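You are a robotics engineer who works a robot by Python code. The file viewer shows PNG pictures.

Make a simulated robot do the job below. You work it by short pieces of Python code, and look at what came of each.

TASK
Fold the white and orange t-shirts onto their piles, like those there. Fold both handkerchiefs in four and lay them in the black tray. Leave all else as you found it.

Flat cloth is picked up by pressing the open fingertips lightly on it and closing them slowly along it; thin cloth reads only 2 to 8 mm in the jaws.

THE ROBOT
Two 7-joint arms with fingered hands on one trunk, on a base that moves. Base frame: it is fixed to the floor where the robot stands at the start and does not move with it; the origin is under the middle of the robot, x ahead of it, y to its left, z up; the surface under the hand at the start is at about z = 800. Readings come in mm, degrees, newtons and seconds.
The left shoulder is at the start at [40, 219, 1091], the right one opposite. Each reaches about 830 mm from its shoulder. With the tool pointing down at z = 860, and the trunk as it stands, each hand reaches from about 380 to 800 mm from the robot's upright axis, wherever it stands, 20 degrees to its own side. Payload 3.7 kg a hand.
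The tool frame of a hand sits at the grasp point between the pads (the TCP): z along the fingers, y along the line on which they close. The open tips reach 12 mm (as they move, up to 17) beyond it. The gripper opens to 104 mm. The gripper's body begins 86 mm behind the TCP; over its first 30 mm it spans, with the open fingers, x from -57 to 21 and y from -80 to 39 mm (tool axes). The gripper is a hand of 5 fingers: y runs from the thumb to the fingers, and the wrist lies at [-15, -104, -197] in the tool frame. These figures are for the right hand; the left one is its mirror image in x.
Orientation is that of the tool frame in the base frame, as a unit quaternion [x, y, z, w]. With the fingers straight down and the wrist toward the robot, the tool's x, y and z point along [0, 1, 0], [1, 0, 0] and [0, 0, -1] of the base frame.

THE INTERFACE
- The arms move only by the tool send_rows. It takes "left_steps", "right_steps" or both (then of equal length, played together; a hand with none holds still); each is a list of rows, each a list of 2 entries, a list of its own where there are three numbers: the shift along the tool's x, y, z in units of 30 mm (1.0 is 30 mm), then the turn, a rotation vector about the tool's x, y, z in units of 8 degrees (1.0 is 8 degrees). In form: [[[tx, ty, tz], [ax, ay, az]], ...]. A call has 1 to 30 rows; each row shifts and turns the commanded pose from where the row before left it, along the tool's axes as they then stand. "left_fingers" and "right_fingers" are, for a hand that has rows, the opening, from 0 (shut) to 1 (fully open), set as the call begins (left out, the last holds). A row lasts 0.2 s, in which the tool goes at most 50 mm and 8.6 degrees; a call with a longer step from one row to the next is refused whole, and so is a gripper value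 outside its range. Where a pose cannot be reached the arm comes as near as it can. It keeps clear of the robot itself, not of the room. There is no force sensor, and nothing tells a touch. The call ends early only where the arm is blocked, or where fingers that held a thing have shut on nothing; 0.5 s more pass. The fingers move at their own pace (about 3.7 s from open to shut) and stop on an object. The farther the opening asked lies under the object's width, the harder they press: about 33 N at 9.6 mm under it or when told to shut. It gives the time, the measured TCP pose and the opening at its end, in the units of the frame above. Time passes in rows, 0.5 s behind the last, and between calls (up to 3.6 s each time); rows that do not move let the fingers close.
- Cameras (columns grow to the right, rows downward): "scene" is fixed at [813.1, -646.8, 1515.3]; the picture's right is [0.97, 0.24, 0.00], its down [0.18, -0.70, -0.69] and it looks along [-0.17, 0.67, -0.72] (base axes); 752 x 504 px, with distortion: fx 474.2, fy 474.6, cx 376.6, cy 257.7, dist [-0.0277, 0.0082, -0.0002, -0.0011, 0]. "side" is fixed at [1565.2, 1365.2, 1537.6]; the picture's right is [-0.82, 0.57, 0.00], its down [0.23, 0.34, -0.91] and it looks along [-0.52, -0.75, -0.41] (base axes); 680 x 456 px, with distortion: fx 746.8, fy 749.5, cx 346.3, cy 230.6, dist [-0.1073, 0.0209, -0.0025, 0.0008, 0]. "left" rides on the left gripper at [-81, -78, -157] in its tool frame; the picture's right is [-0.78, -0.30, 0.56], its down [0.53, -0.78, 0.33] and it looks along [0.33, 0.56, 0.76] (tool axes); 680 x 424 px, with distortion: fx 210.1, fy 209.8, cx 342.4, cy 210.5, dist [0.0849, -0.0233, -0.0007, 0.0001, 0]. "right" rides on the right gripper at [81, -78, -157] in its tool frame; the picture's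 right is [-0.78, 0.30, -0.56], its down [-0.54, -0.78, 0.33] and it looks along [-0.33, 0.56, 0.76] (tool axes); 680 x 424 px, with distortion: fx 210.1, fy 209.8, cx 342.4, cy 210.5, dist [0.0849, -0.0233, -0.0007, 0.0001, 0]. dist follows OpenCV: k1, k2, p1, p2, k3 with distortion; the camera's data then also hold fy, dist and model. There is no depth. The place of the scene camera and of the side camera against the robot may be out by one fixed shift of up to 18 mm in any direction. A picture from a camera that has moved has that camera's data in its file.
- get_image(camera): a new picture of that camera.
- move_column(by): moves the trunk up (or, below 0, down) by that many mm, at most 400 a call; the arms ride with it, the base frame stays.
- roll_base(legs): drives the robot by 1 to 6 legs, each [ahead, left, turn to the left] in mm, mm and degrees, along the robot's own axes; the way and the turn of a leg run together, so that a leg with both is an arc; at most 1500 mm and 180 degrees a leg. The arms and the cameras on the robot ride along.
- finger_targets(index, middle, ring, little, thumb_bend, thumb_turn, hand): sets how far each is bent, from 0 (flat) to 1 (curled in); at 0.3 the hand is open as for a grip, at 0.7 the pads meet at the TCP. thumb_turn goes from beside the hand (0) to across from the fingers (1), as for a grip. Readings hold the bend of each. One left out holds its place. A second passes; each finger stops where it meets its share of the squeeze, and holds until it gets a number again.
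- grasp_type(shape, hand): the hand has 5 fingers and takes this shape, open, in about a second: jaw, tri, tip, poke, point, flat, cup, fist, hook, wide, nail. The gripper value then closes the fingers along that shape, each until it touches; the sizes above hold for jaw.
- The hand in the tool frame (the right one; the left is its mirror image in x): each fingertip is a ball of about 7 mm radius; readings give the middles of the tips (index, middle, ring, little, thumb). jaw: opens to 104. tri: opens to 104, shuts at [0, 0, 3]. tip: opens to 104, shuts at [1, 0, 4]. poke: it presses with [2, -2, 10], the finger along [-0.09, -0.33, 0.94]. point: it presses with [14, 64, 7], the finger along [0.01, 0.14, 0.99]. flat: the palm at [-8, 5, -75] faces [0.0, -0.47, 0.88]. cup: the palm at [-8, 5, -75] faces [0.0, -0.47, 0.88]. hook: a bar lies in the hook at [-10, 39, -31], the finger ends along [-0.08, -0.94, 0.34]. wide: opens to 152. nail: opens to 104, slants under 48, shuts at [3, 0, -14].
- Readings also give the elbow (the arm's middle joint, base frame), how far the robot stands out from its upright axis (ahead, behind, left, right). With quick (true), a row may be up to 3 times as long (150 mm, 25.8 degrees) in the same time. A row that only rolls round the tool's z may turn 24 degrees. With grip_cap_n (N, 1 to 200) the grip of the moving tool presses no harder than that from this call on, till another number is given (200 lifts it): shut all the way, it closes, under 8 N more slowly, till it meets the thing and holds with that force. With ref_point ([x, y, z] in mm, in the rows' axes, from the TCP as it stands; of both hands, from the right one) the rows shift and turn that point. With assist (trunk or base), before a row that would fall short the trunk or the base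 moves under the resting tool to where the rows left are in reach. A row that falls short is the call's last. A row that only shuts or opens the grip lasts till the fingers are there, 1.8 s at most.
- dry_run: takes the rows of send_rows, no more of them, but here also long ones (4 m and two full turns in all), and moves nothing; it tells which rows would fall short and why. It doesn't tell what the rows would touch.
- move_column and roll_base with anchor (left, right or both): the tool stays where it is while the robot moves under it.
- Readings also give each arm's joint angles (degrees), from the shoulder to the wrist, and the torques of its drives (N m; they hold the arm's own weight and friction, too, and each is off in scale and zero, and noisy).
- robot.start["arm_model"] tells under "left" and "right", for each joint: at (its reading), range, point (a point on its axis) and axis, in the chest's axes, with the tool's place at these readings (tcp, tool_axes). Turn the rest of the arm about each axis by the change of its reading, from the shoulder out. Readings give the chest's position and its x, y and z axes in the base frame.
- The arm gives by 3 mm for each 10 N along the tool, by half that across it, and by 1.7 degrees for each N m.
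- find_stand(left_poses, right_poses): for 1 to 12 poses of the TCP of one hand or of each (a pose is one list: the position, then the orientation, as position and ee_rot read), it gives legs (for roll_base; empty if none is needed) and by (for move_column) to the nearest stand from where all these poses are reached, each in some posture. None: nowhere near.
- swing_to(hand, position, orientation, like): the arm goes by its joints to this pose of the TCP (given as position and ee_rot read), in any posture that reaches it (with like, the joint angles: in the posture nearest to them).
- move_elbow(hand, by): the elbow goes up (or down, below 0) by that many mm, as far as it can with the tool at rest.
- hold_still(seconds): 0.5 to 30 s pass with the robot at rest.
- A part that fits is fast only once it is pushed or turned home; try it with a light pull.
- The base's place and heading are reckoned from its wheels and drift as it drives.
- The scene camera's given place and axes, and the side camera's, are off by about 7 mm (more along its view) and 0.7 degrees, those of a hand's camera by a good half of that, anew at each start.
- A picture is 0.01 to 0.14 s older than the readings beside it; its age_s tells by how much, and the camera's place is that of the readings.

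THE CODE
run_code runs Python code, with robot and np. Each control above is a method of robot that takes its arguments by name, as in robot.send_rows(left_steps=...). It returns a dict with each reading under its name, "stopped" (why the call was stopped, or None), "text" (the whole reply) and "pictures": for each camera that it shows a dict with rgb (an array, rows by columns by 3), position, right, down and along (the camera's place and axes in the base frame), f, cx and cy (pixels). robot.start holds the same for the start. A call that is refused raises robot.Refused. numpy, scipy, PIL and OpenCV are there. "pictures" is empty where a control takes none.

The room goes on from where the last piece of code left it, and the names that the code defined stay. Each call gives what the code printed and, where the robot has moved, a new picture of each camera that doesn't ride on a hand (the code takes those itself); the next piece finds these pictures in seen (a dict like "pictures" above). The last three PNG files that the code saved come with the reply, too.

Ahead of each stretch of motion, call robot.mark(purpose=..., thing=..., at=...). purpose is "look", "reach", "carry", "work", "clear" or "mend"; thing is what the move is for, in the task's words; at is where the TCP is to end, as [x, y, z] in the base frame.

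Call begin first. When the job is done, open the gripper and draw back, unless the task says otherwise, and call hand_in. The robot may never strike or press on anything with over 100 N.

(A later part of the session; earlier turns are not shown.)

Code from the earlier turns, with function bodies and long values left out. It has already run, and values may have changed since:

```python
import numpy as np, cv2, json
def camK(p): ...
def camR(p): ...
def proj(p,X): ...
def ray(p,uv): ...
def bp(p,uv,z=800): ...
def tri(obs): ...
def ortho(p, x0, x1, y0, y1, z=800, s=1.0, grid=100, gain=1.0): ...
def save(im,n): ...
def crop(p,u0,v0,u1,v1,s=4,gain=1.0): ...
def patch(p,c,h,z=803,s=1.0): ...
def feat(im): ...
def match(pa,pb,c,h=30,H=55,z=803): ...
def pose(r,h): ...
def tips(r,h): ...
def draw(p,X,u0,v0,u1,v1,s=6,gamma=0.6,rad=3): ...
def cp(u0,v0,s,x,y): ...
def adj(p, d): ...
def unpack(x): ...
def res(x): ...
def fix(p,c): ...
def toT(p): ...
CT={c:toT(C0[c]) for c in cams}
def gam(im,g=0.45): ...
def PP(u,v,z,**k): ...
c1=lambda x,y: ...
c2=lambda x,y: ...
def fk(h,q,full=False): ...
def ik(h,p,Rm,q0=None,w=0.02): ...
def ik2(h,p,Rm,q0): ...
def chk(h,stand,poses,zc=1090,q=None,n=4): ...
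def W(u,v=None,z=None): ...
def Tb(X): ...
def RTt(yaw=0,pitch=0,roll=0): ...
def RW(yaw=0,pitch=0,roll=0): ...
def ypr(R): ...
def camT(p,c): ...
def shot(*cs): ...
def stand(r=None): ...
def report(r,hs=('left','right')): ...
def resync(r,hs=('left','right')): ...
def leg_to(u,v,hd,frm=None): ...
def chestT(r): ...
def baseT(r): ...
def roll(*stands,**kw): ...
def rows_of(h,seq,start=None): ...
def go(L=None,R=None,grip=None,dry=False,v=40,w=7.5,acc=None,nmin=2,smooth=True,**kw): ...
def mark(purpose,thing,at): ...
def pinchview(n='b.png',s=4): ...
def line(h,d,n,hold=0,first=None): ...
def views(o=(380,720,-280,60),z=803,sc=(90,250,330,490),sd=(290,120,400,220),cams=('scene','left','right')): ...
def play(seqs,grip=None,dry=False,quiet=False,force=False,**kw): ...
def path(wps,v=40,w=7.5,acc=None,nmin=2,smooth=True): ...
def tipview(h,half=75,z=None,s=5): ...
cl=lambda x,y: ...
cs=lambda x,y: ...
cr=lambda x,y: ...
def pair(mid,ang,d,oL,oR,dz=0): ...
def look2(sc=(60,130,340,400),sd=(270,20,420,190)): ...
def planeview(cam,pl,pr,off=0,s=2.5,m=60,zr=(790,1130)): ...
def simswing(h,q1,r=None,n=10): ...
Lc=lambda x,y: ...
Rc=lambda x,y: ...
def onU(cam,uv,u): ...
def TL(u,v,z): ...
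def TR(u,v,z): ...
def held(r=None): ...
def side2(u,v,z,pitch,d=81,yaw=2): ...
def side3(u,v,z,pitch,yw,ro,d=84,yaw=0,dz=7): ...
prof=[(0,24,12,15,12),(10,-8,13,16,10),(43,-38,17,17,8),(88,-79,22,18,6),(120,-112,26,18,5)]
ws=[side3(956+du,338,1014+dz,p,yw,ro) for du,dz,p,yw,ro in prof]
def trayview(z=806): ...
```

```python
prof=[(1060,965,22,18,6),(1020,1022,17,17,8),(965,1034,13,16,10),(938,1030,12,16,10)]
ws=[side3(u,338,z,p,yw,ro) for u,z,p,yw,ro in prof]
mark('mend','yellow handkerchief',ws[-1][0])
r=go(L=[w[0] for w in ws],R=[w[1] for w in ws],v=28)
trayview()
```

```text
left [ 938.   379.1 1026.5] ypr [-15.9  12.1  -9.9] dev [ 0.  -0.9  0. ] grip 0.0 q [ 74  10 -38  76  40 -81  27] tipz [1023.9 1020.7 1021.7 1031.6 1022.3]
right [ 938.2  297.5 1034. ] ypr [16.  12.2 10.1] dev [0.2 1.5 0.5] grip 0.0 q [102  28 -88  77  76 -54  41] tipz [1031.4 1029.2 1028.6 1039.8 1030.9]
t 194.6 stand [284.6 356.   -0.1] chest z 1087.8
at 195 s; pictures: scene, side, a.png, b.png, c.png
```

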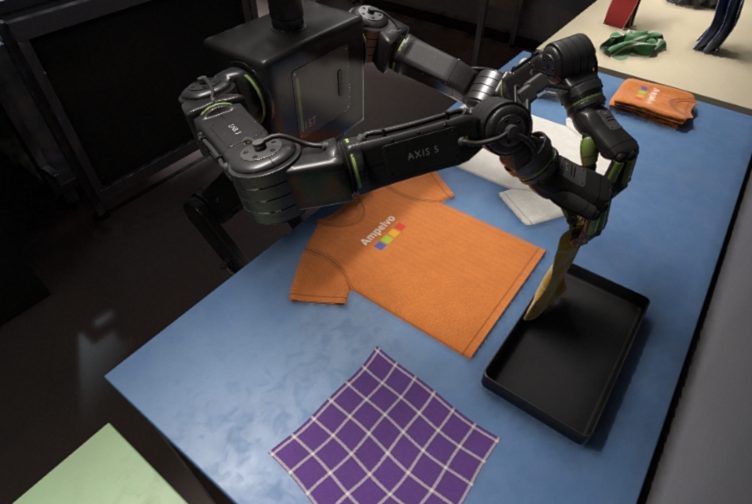

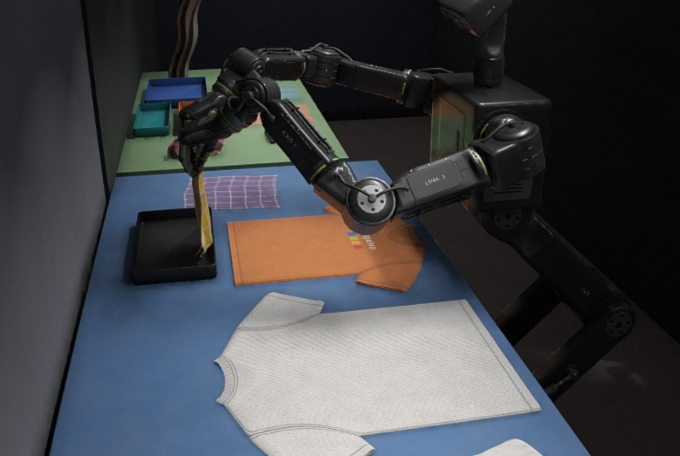

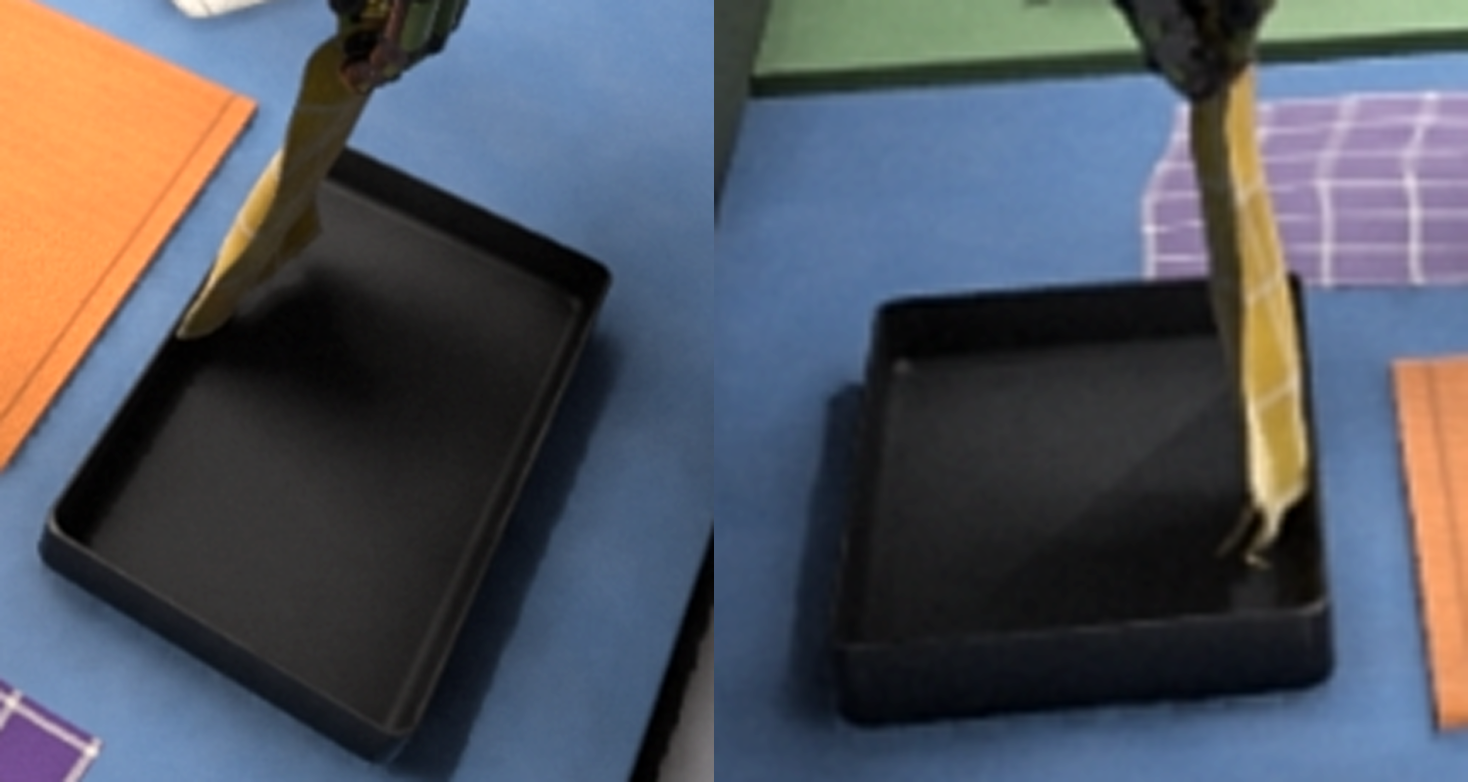

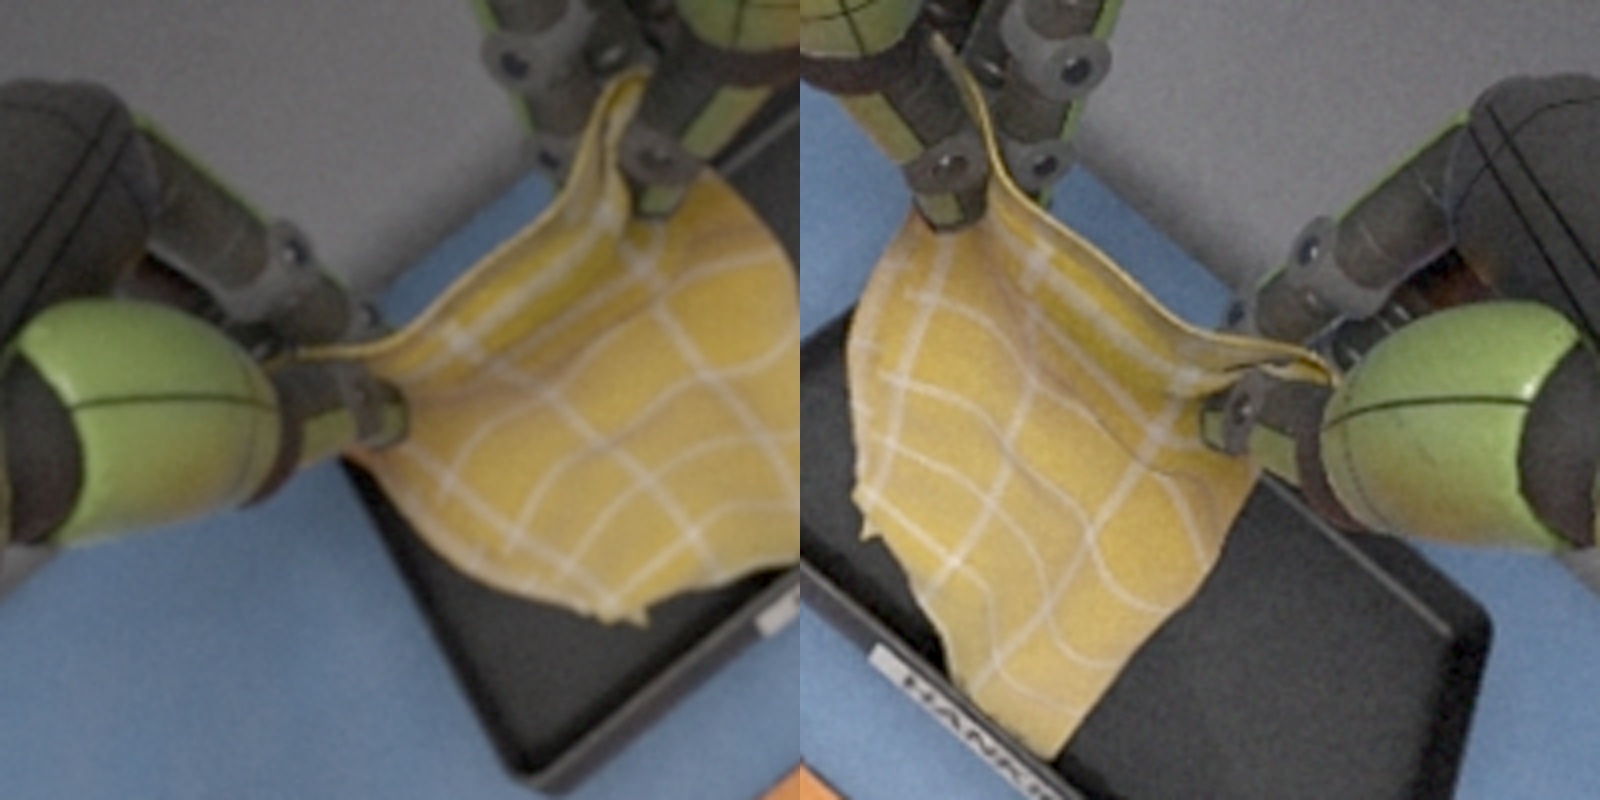

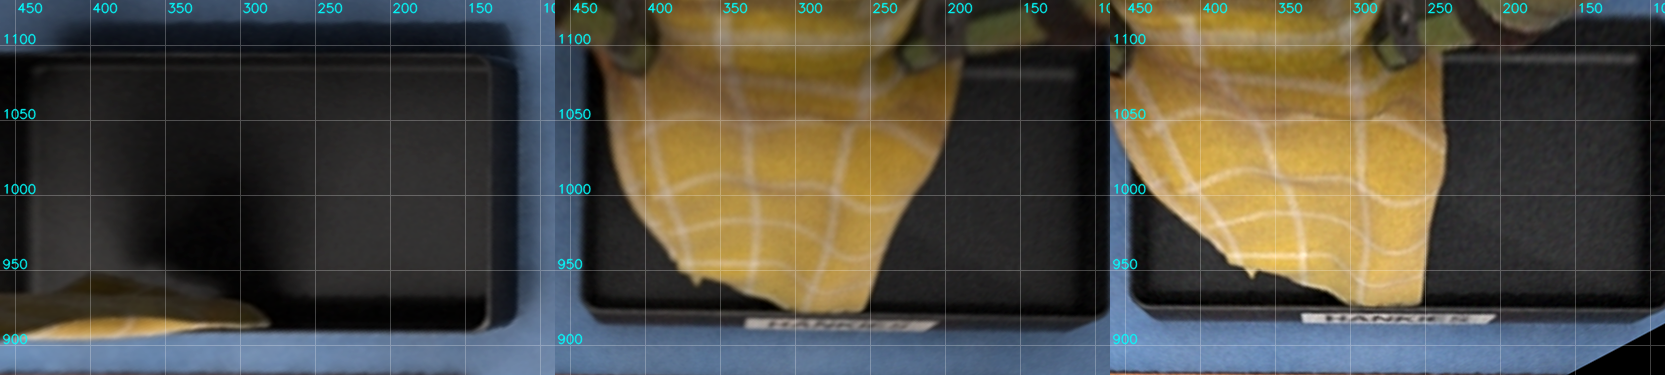

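```python
prof=[(950,1012,13,16,10),(980,1001,15,16,9),(1015,988,17,17,8)]
ws=[side3(u,340,z,p,yw,ro) for u,z,p,yw,ro in prof]
mark('mend','yellow handkerchief',ws[-1][0])
r=go(L=[w[0] for w in ws],R=[w[1] for w in ws],v=18)
trayview()
```

```text
left [1014.9  380.7  985.1] ypr [-17.   16.9  -8.1] dev [-0.1 -1.3  0.6] grip 0.0 q [ 75   5 -38  55  39 -63  15] tipz [983.  979.8 981.3 991.6 980.8]
right [1015.   299.4  992.2] ypr [16.9 17.2  8.1] dev [-0.   1.4  0.7] grip 0.0 q [ 95  19 -86  57  75 -44  29] tipz [990.2 987.9 987.8 999.5 988.9]
t 197.2 stand [284.6 356.   -0.1] chest z 1087.9
at 197 s; pictures: scene, side, a.png, b.png, c.png
```

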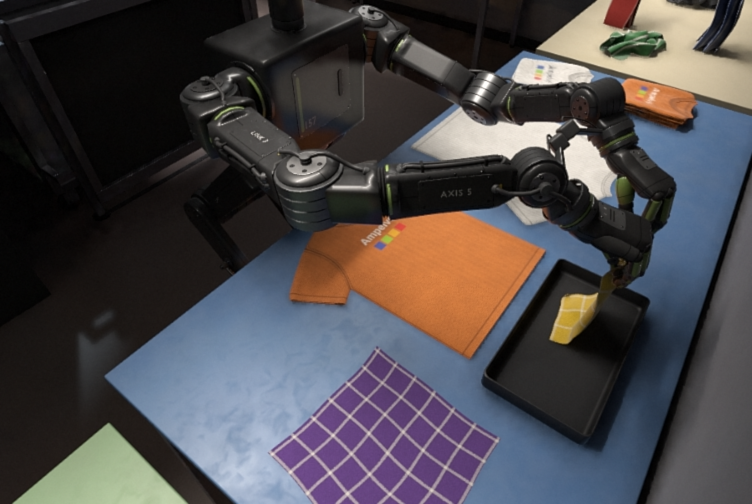

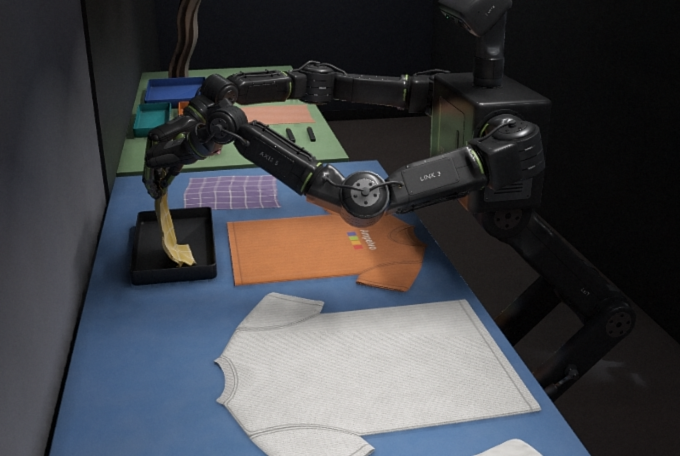

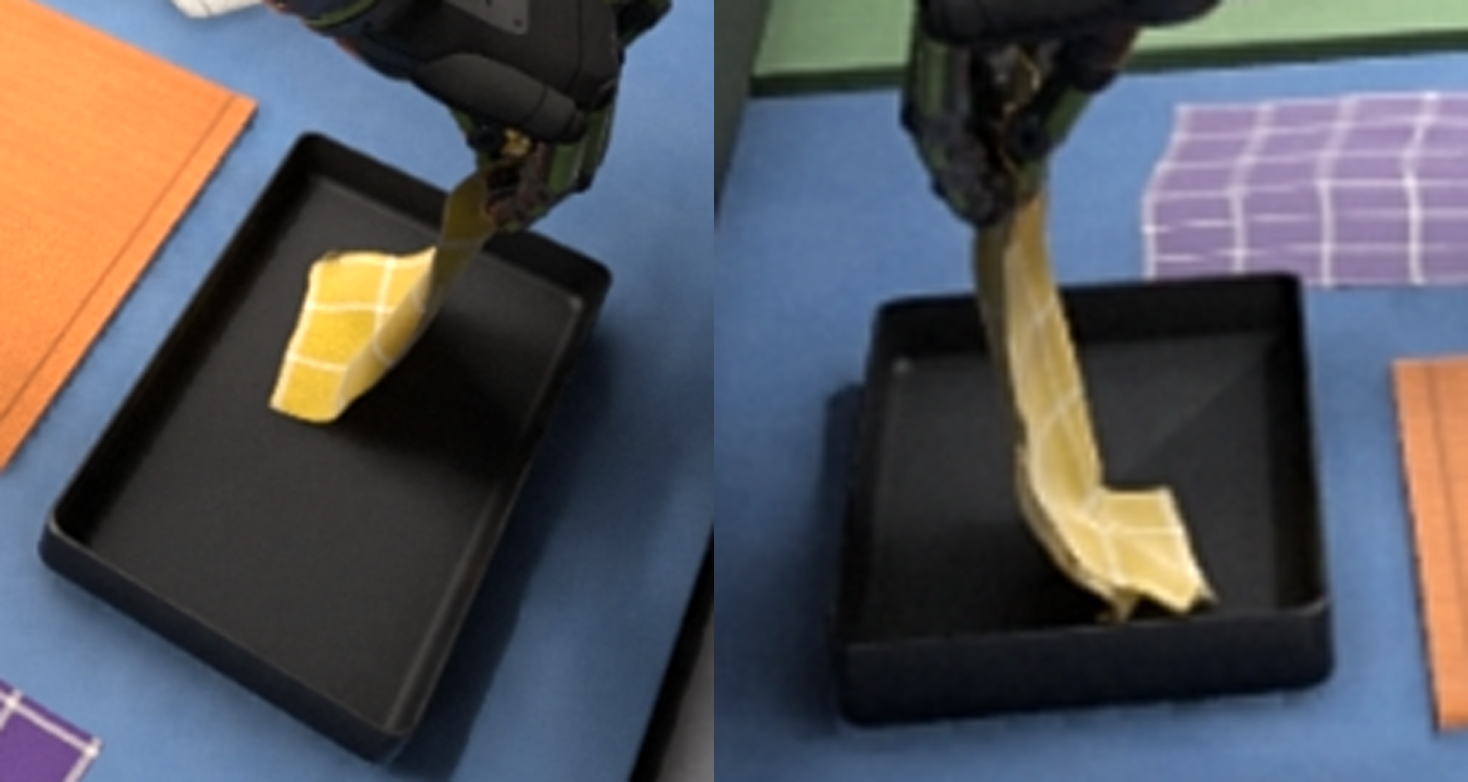

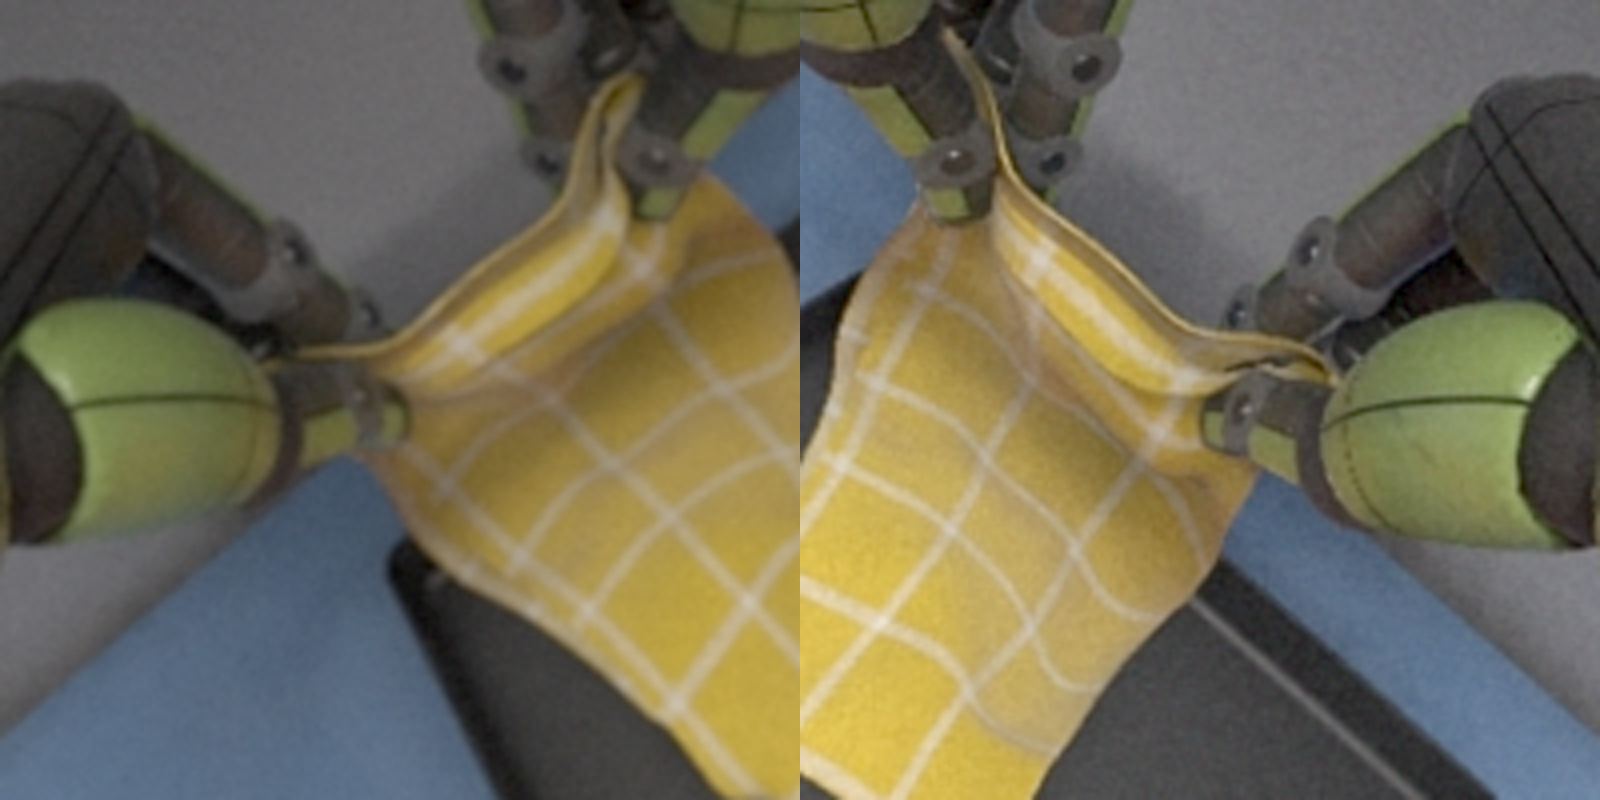

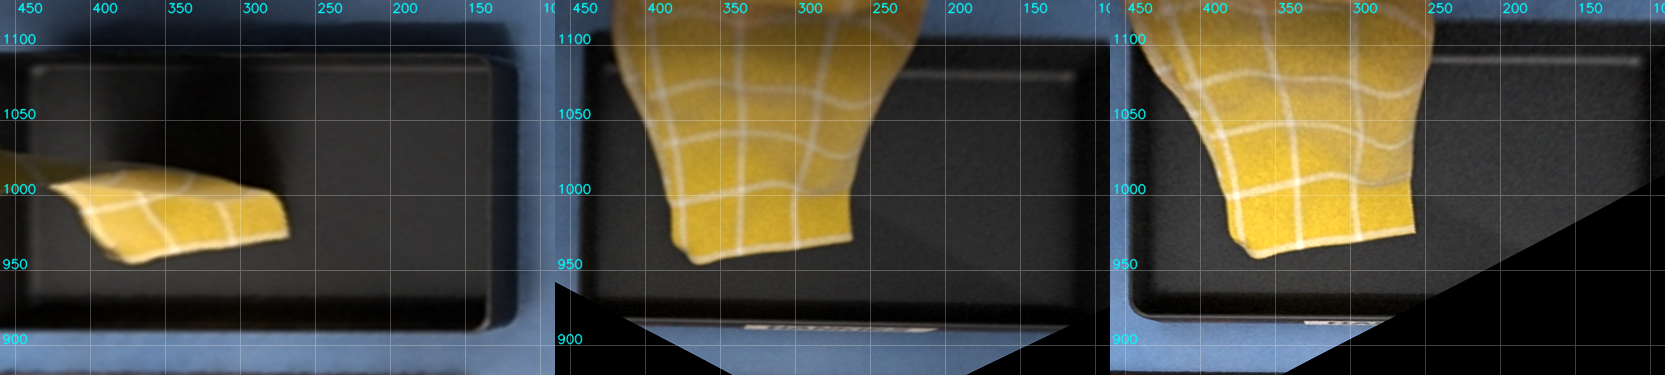

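```python
ims=[shot('side')['rgb'].astype(float) for _ in range(4)]
c=dict(CT['side']); c['rgb']=np.mean(ims,0).astype(np.uint8)
save(gam(crop(c,152,220,207,275,s=15),0.6),'a.png'); shot('scene'); save(gam(crop(CT['scene'],535,275,630,360,s=9),0.6),'b.png')
```

```text
at 197 s; pictures: a.png, b.png
```

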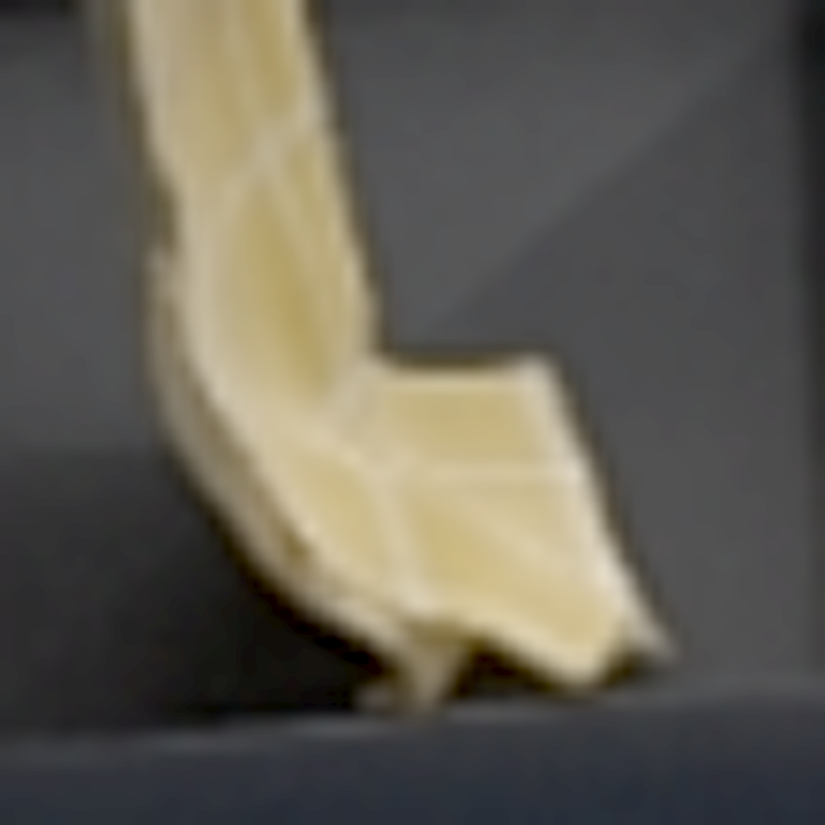

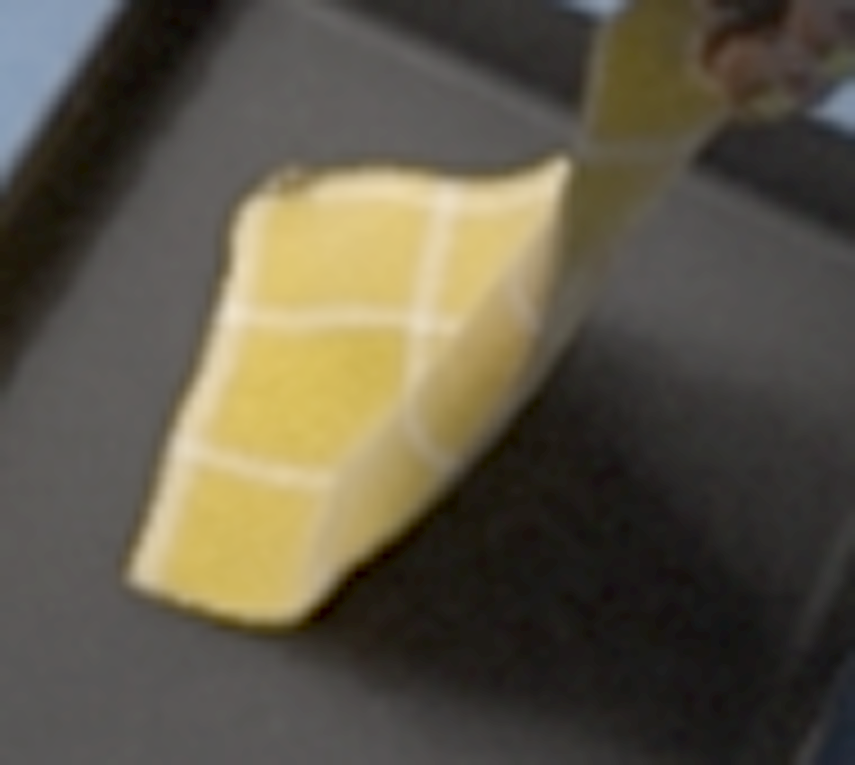

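```python
prof=[(1046,341,950,22,18,6,3),(1066,341,908,25,18,5,5),(1045,337,888,23,19,4,7),(1012,330,862,19,21,2,8),(988,326,828,16,21,2,8)]
ws=[side3(u,v,z,p,yw,ro,yaw=y) for u,v,z,p,yw,ro,y in prof]
mark('work','yellow handkerchief',ws[-1][0])
r=go(L=[w[0] for w in ws],R=[w[1] for w in ws],v=18)
trayview()
```

```text
left [982.1 366.5 825.2] ypr [-12.9  16.2  -2. ] dev [-0.1 -1.1  0.7] grip 0.0 q [ 56   6 -45  65  18 -56  30] tipz [822.  821.1 824.2 836.1 820.6]
right [995.2 286.8 833.3] ypr [29.1 16.4  1.8] dev [1.4 2.4 1.8] grip 0.0 q [ 80  22 -89  59  74 -30  14] tipz [830.4 830.3 831.8 845.1 830.3]
t 200.5 stand [284.6 356.   -0.1] chest z 1087.7
at 201 s; pictures: scene, side, a.png, b.png, c.png
```

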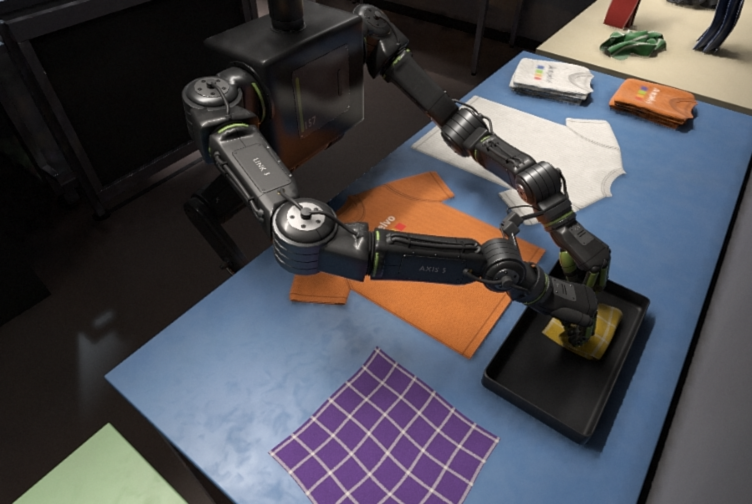

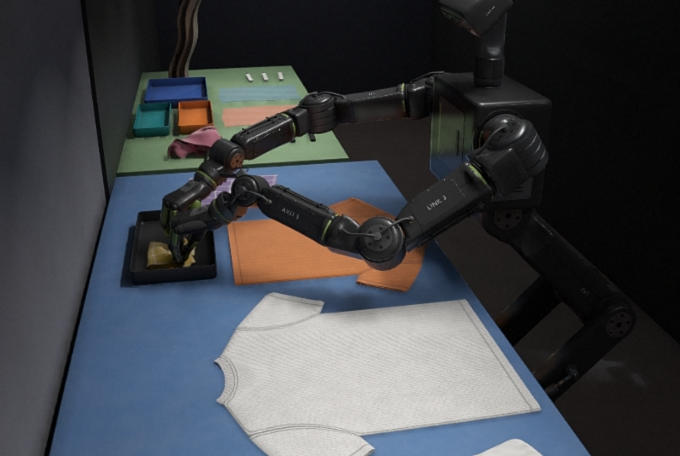

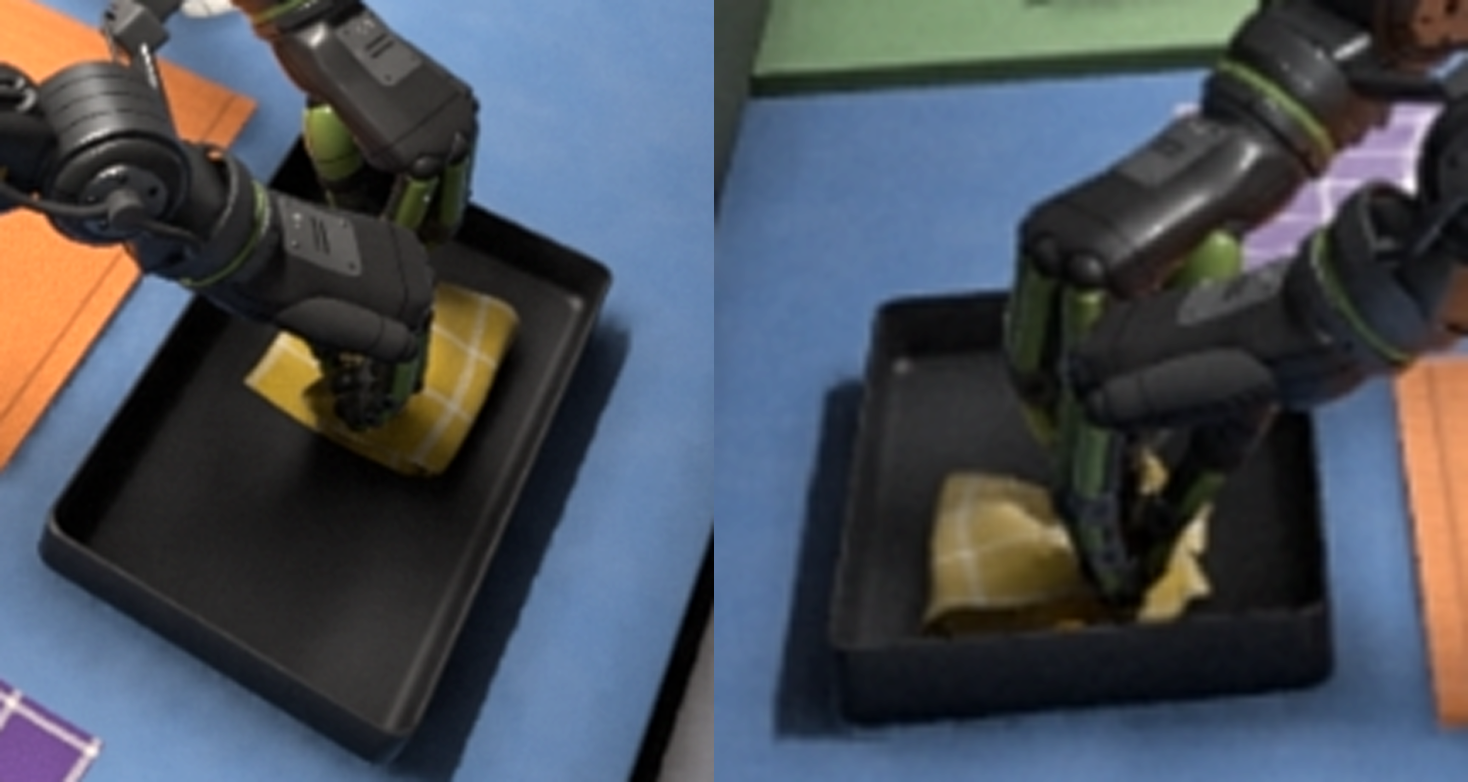

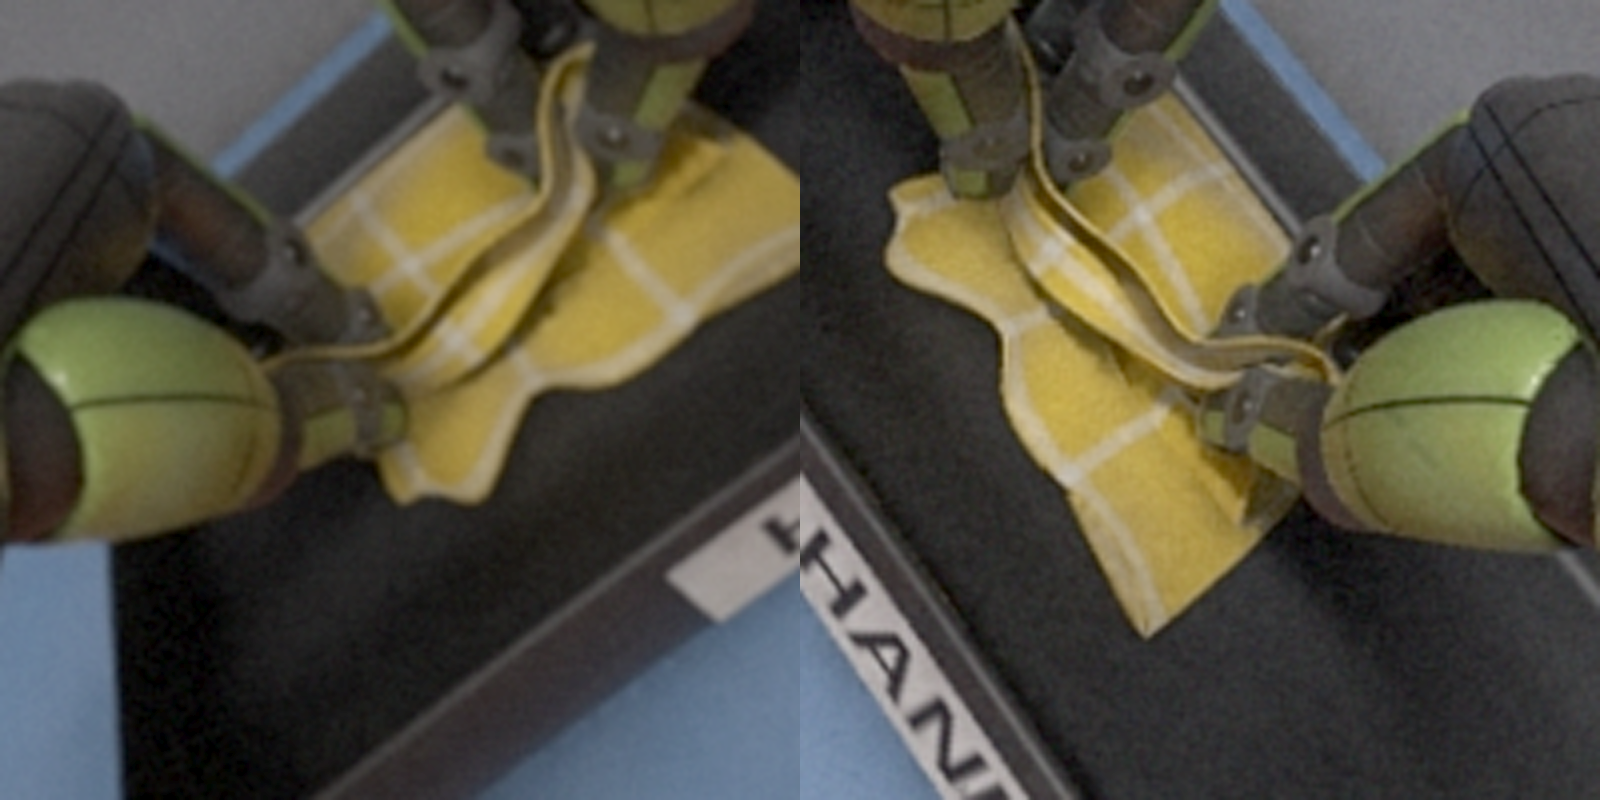

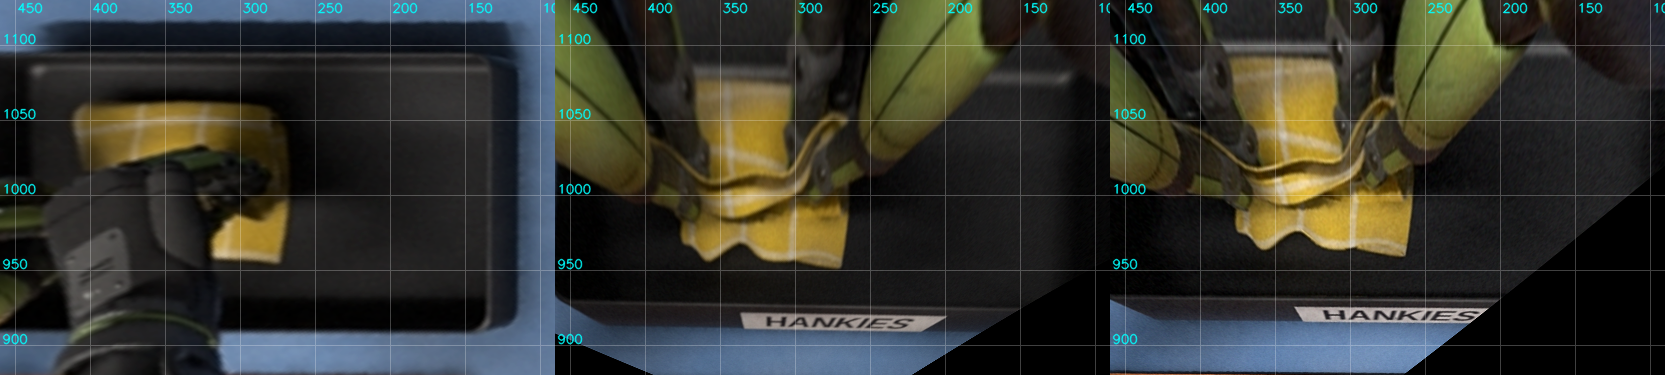

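```python
Lc=lambda x,y:cp(250,150,4,x,y); Rc=lambda x,y:cp(230,150,4,x-800,y)
print('crossing a',tri([(CT['left'],Lc(410,270)),(CT['right'],Rc(1140,218))]))
print('crossing b',tri([(CT['left'],Lc(365,208)),(CT['right'],Rc(1215,172))]))
print('bottom R corner',tri([(CT['right'],Rc(1148,637)),(CT['scene'],cp(470,220,3.4,245,380))]),bp(CT['right'],Rc(1148,637),807))
print('bottom line x',tri([(CT['left'],Lc(685,320)),(CT['right'],Rc(1070,478))]),tri([(CT['left'],Lc(522,378)),(CT['right'],Rc(1008,332))]))
print('top lip',tri([(CT['left'],Lc(465,345)),(CT['right'],Rc(1045,255))]))
save(gam(crop(CT['scene'],535,290,635,375,s=9),0.6),'a.png'); save(gam(crop(CT['side'],140,225,205,280,s=13),0.6),'b.png')
```

```text
crossing a (array([1053.53,  348.45,  788.11]), [3.41750647856265, 3.4175064785627134])
crossing b (array([1074.63,  346.51,  804.74]), [5.227450846714156, 5.227450846714181])
bottom R corner (array([954.72, 266.16, 816.38]), [1.3116545894949172, 1.3116545894948342]) [[959.53 263.64 807.  ]]
bottom line x (array([996.19, 298.43, 759.99]), [3.0694557237288014, 3.069455723728508]) (array([1005.75,  341.61,  768.38]), [0.7645975728745661, 0.7645975728746507])
top lip (array([992.87, 343.51, 810.19]), [3.239228428914529, 3.239228428914382])
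at 201 s; pictures: a.png, b.png
```

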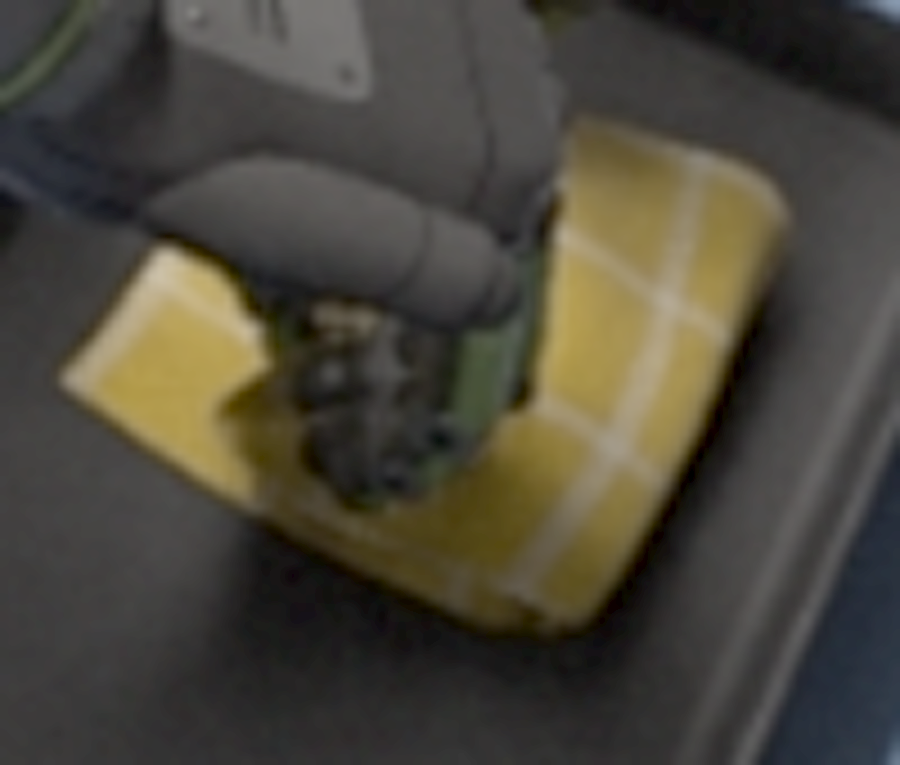

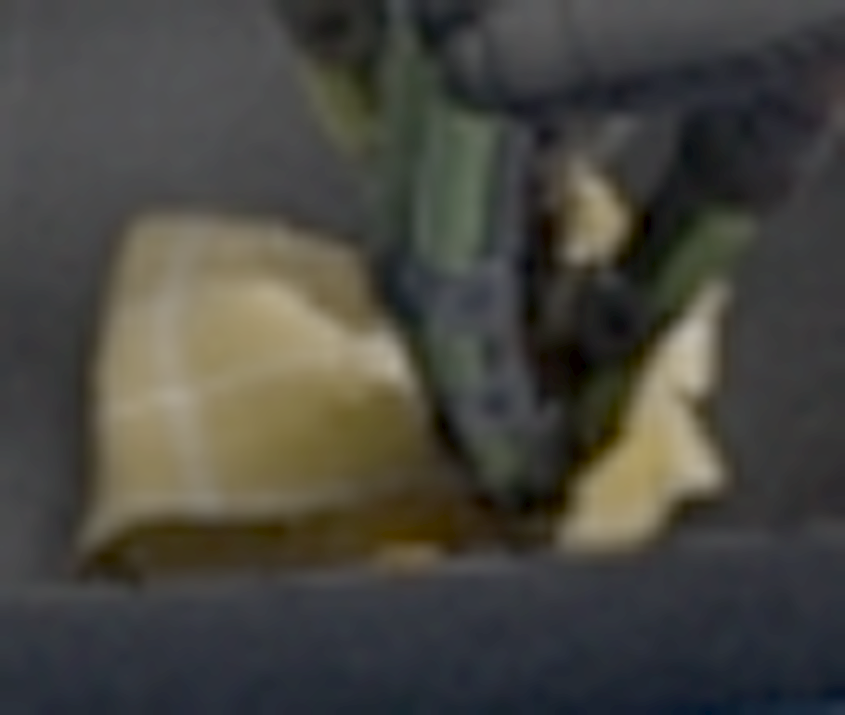

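```python
mark('clear','yellow handkerchief',(915,370,930))
r=play({'left':line('left',(-8,0,3),4,hold=2),'right':line('right',(-12,0,2),4,hold=2)},grip=28)
ws=[side3(u,v,z,p,yw,ro,yaw=y,d=d) for u,v,z,p,yw,ro,y,d in [(962,324,852,16,21,2,6,86),(935,324,890,14,18,4,3,100),(905,324,930,10,14,5,0,130)]]
r=go(L=[w[0] for w in ws],R=[w[1] for w in ws],v=22)
trayview(z=810)
```

```text
left [974.3 367.5 828.3] ypr [-13.1  16.1  -1.9] dev [ 0.1 -0.1  0.8] grip 29.9 q [ 56   6 -45  68  18 -58  30] tipz [831.  829.9 832.5 845.1 819.3]
right [982.3 284.9 833.7] ypr [29.1 16.2  1.9] dev [0.4 0.4 0.2] grip 29.0 q [ 80  25 -90  64  69 -30  20] tipz [835.9 835.3 839.3 850.6 824.7]
t 202.8 stand [284.6 356.   -0.1] chest z 1087.7
left [904.8 389.3 927. ] ypr [-14.1  10.1  -5.1] dev [-0.2  0.3  0.5] grip 29.9 q [ 60  13 -40  88  30 -82  31] tipz [927.7 925.7 927.6 939.2 920.1]
right [904.  258.7 933.5] ypr [14.2 10.1  5. ] dev [-1.  -0.3  0. ] grip 29.0 q [ 91  36 -88  92  60 -56  52] tipz [933.8 932.3 935.3 946.  926.7]
t 204.9 stand [284.6 356.   -0.1] chest z 1086.5
at 205 s; pictures: scene, side, a.png, b.png, c.png
```

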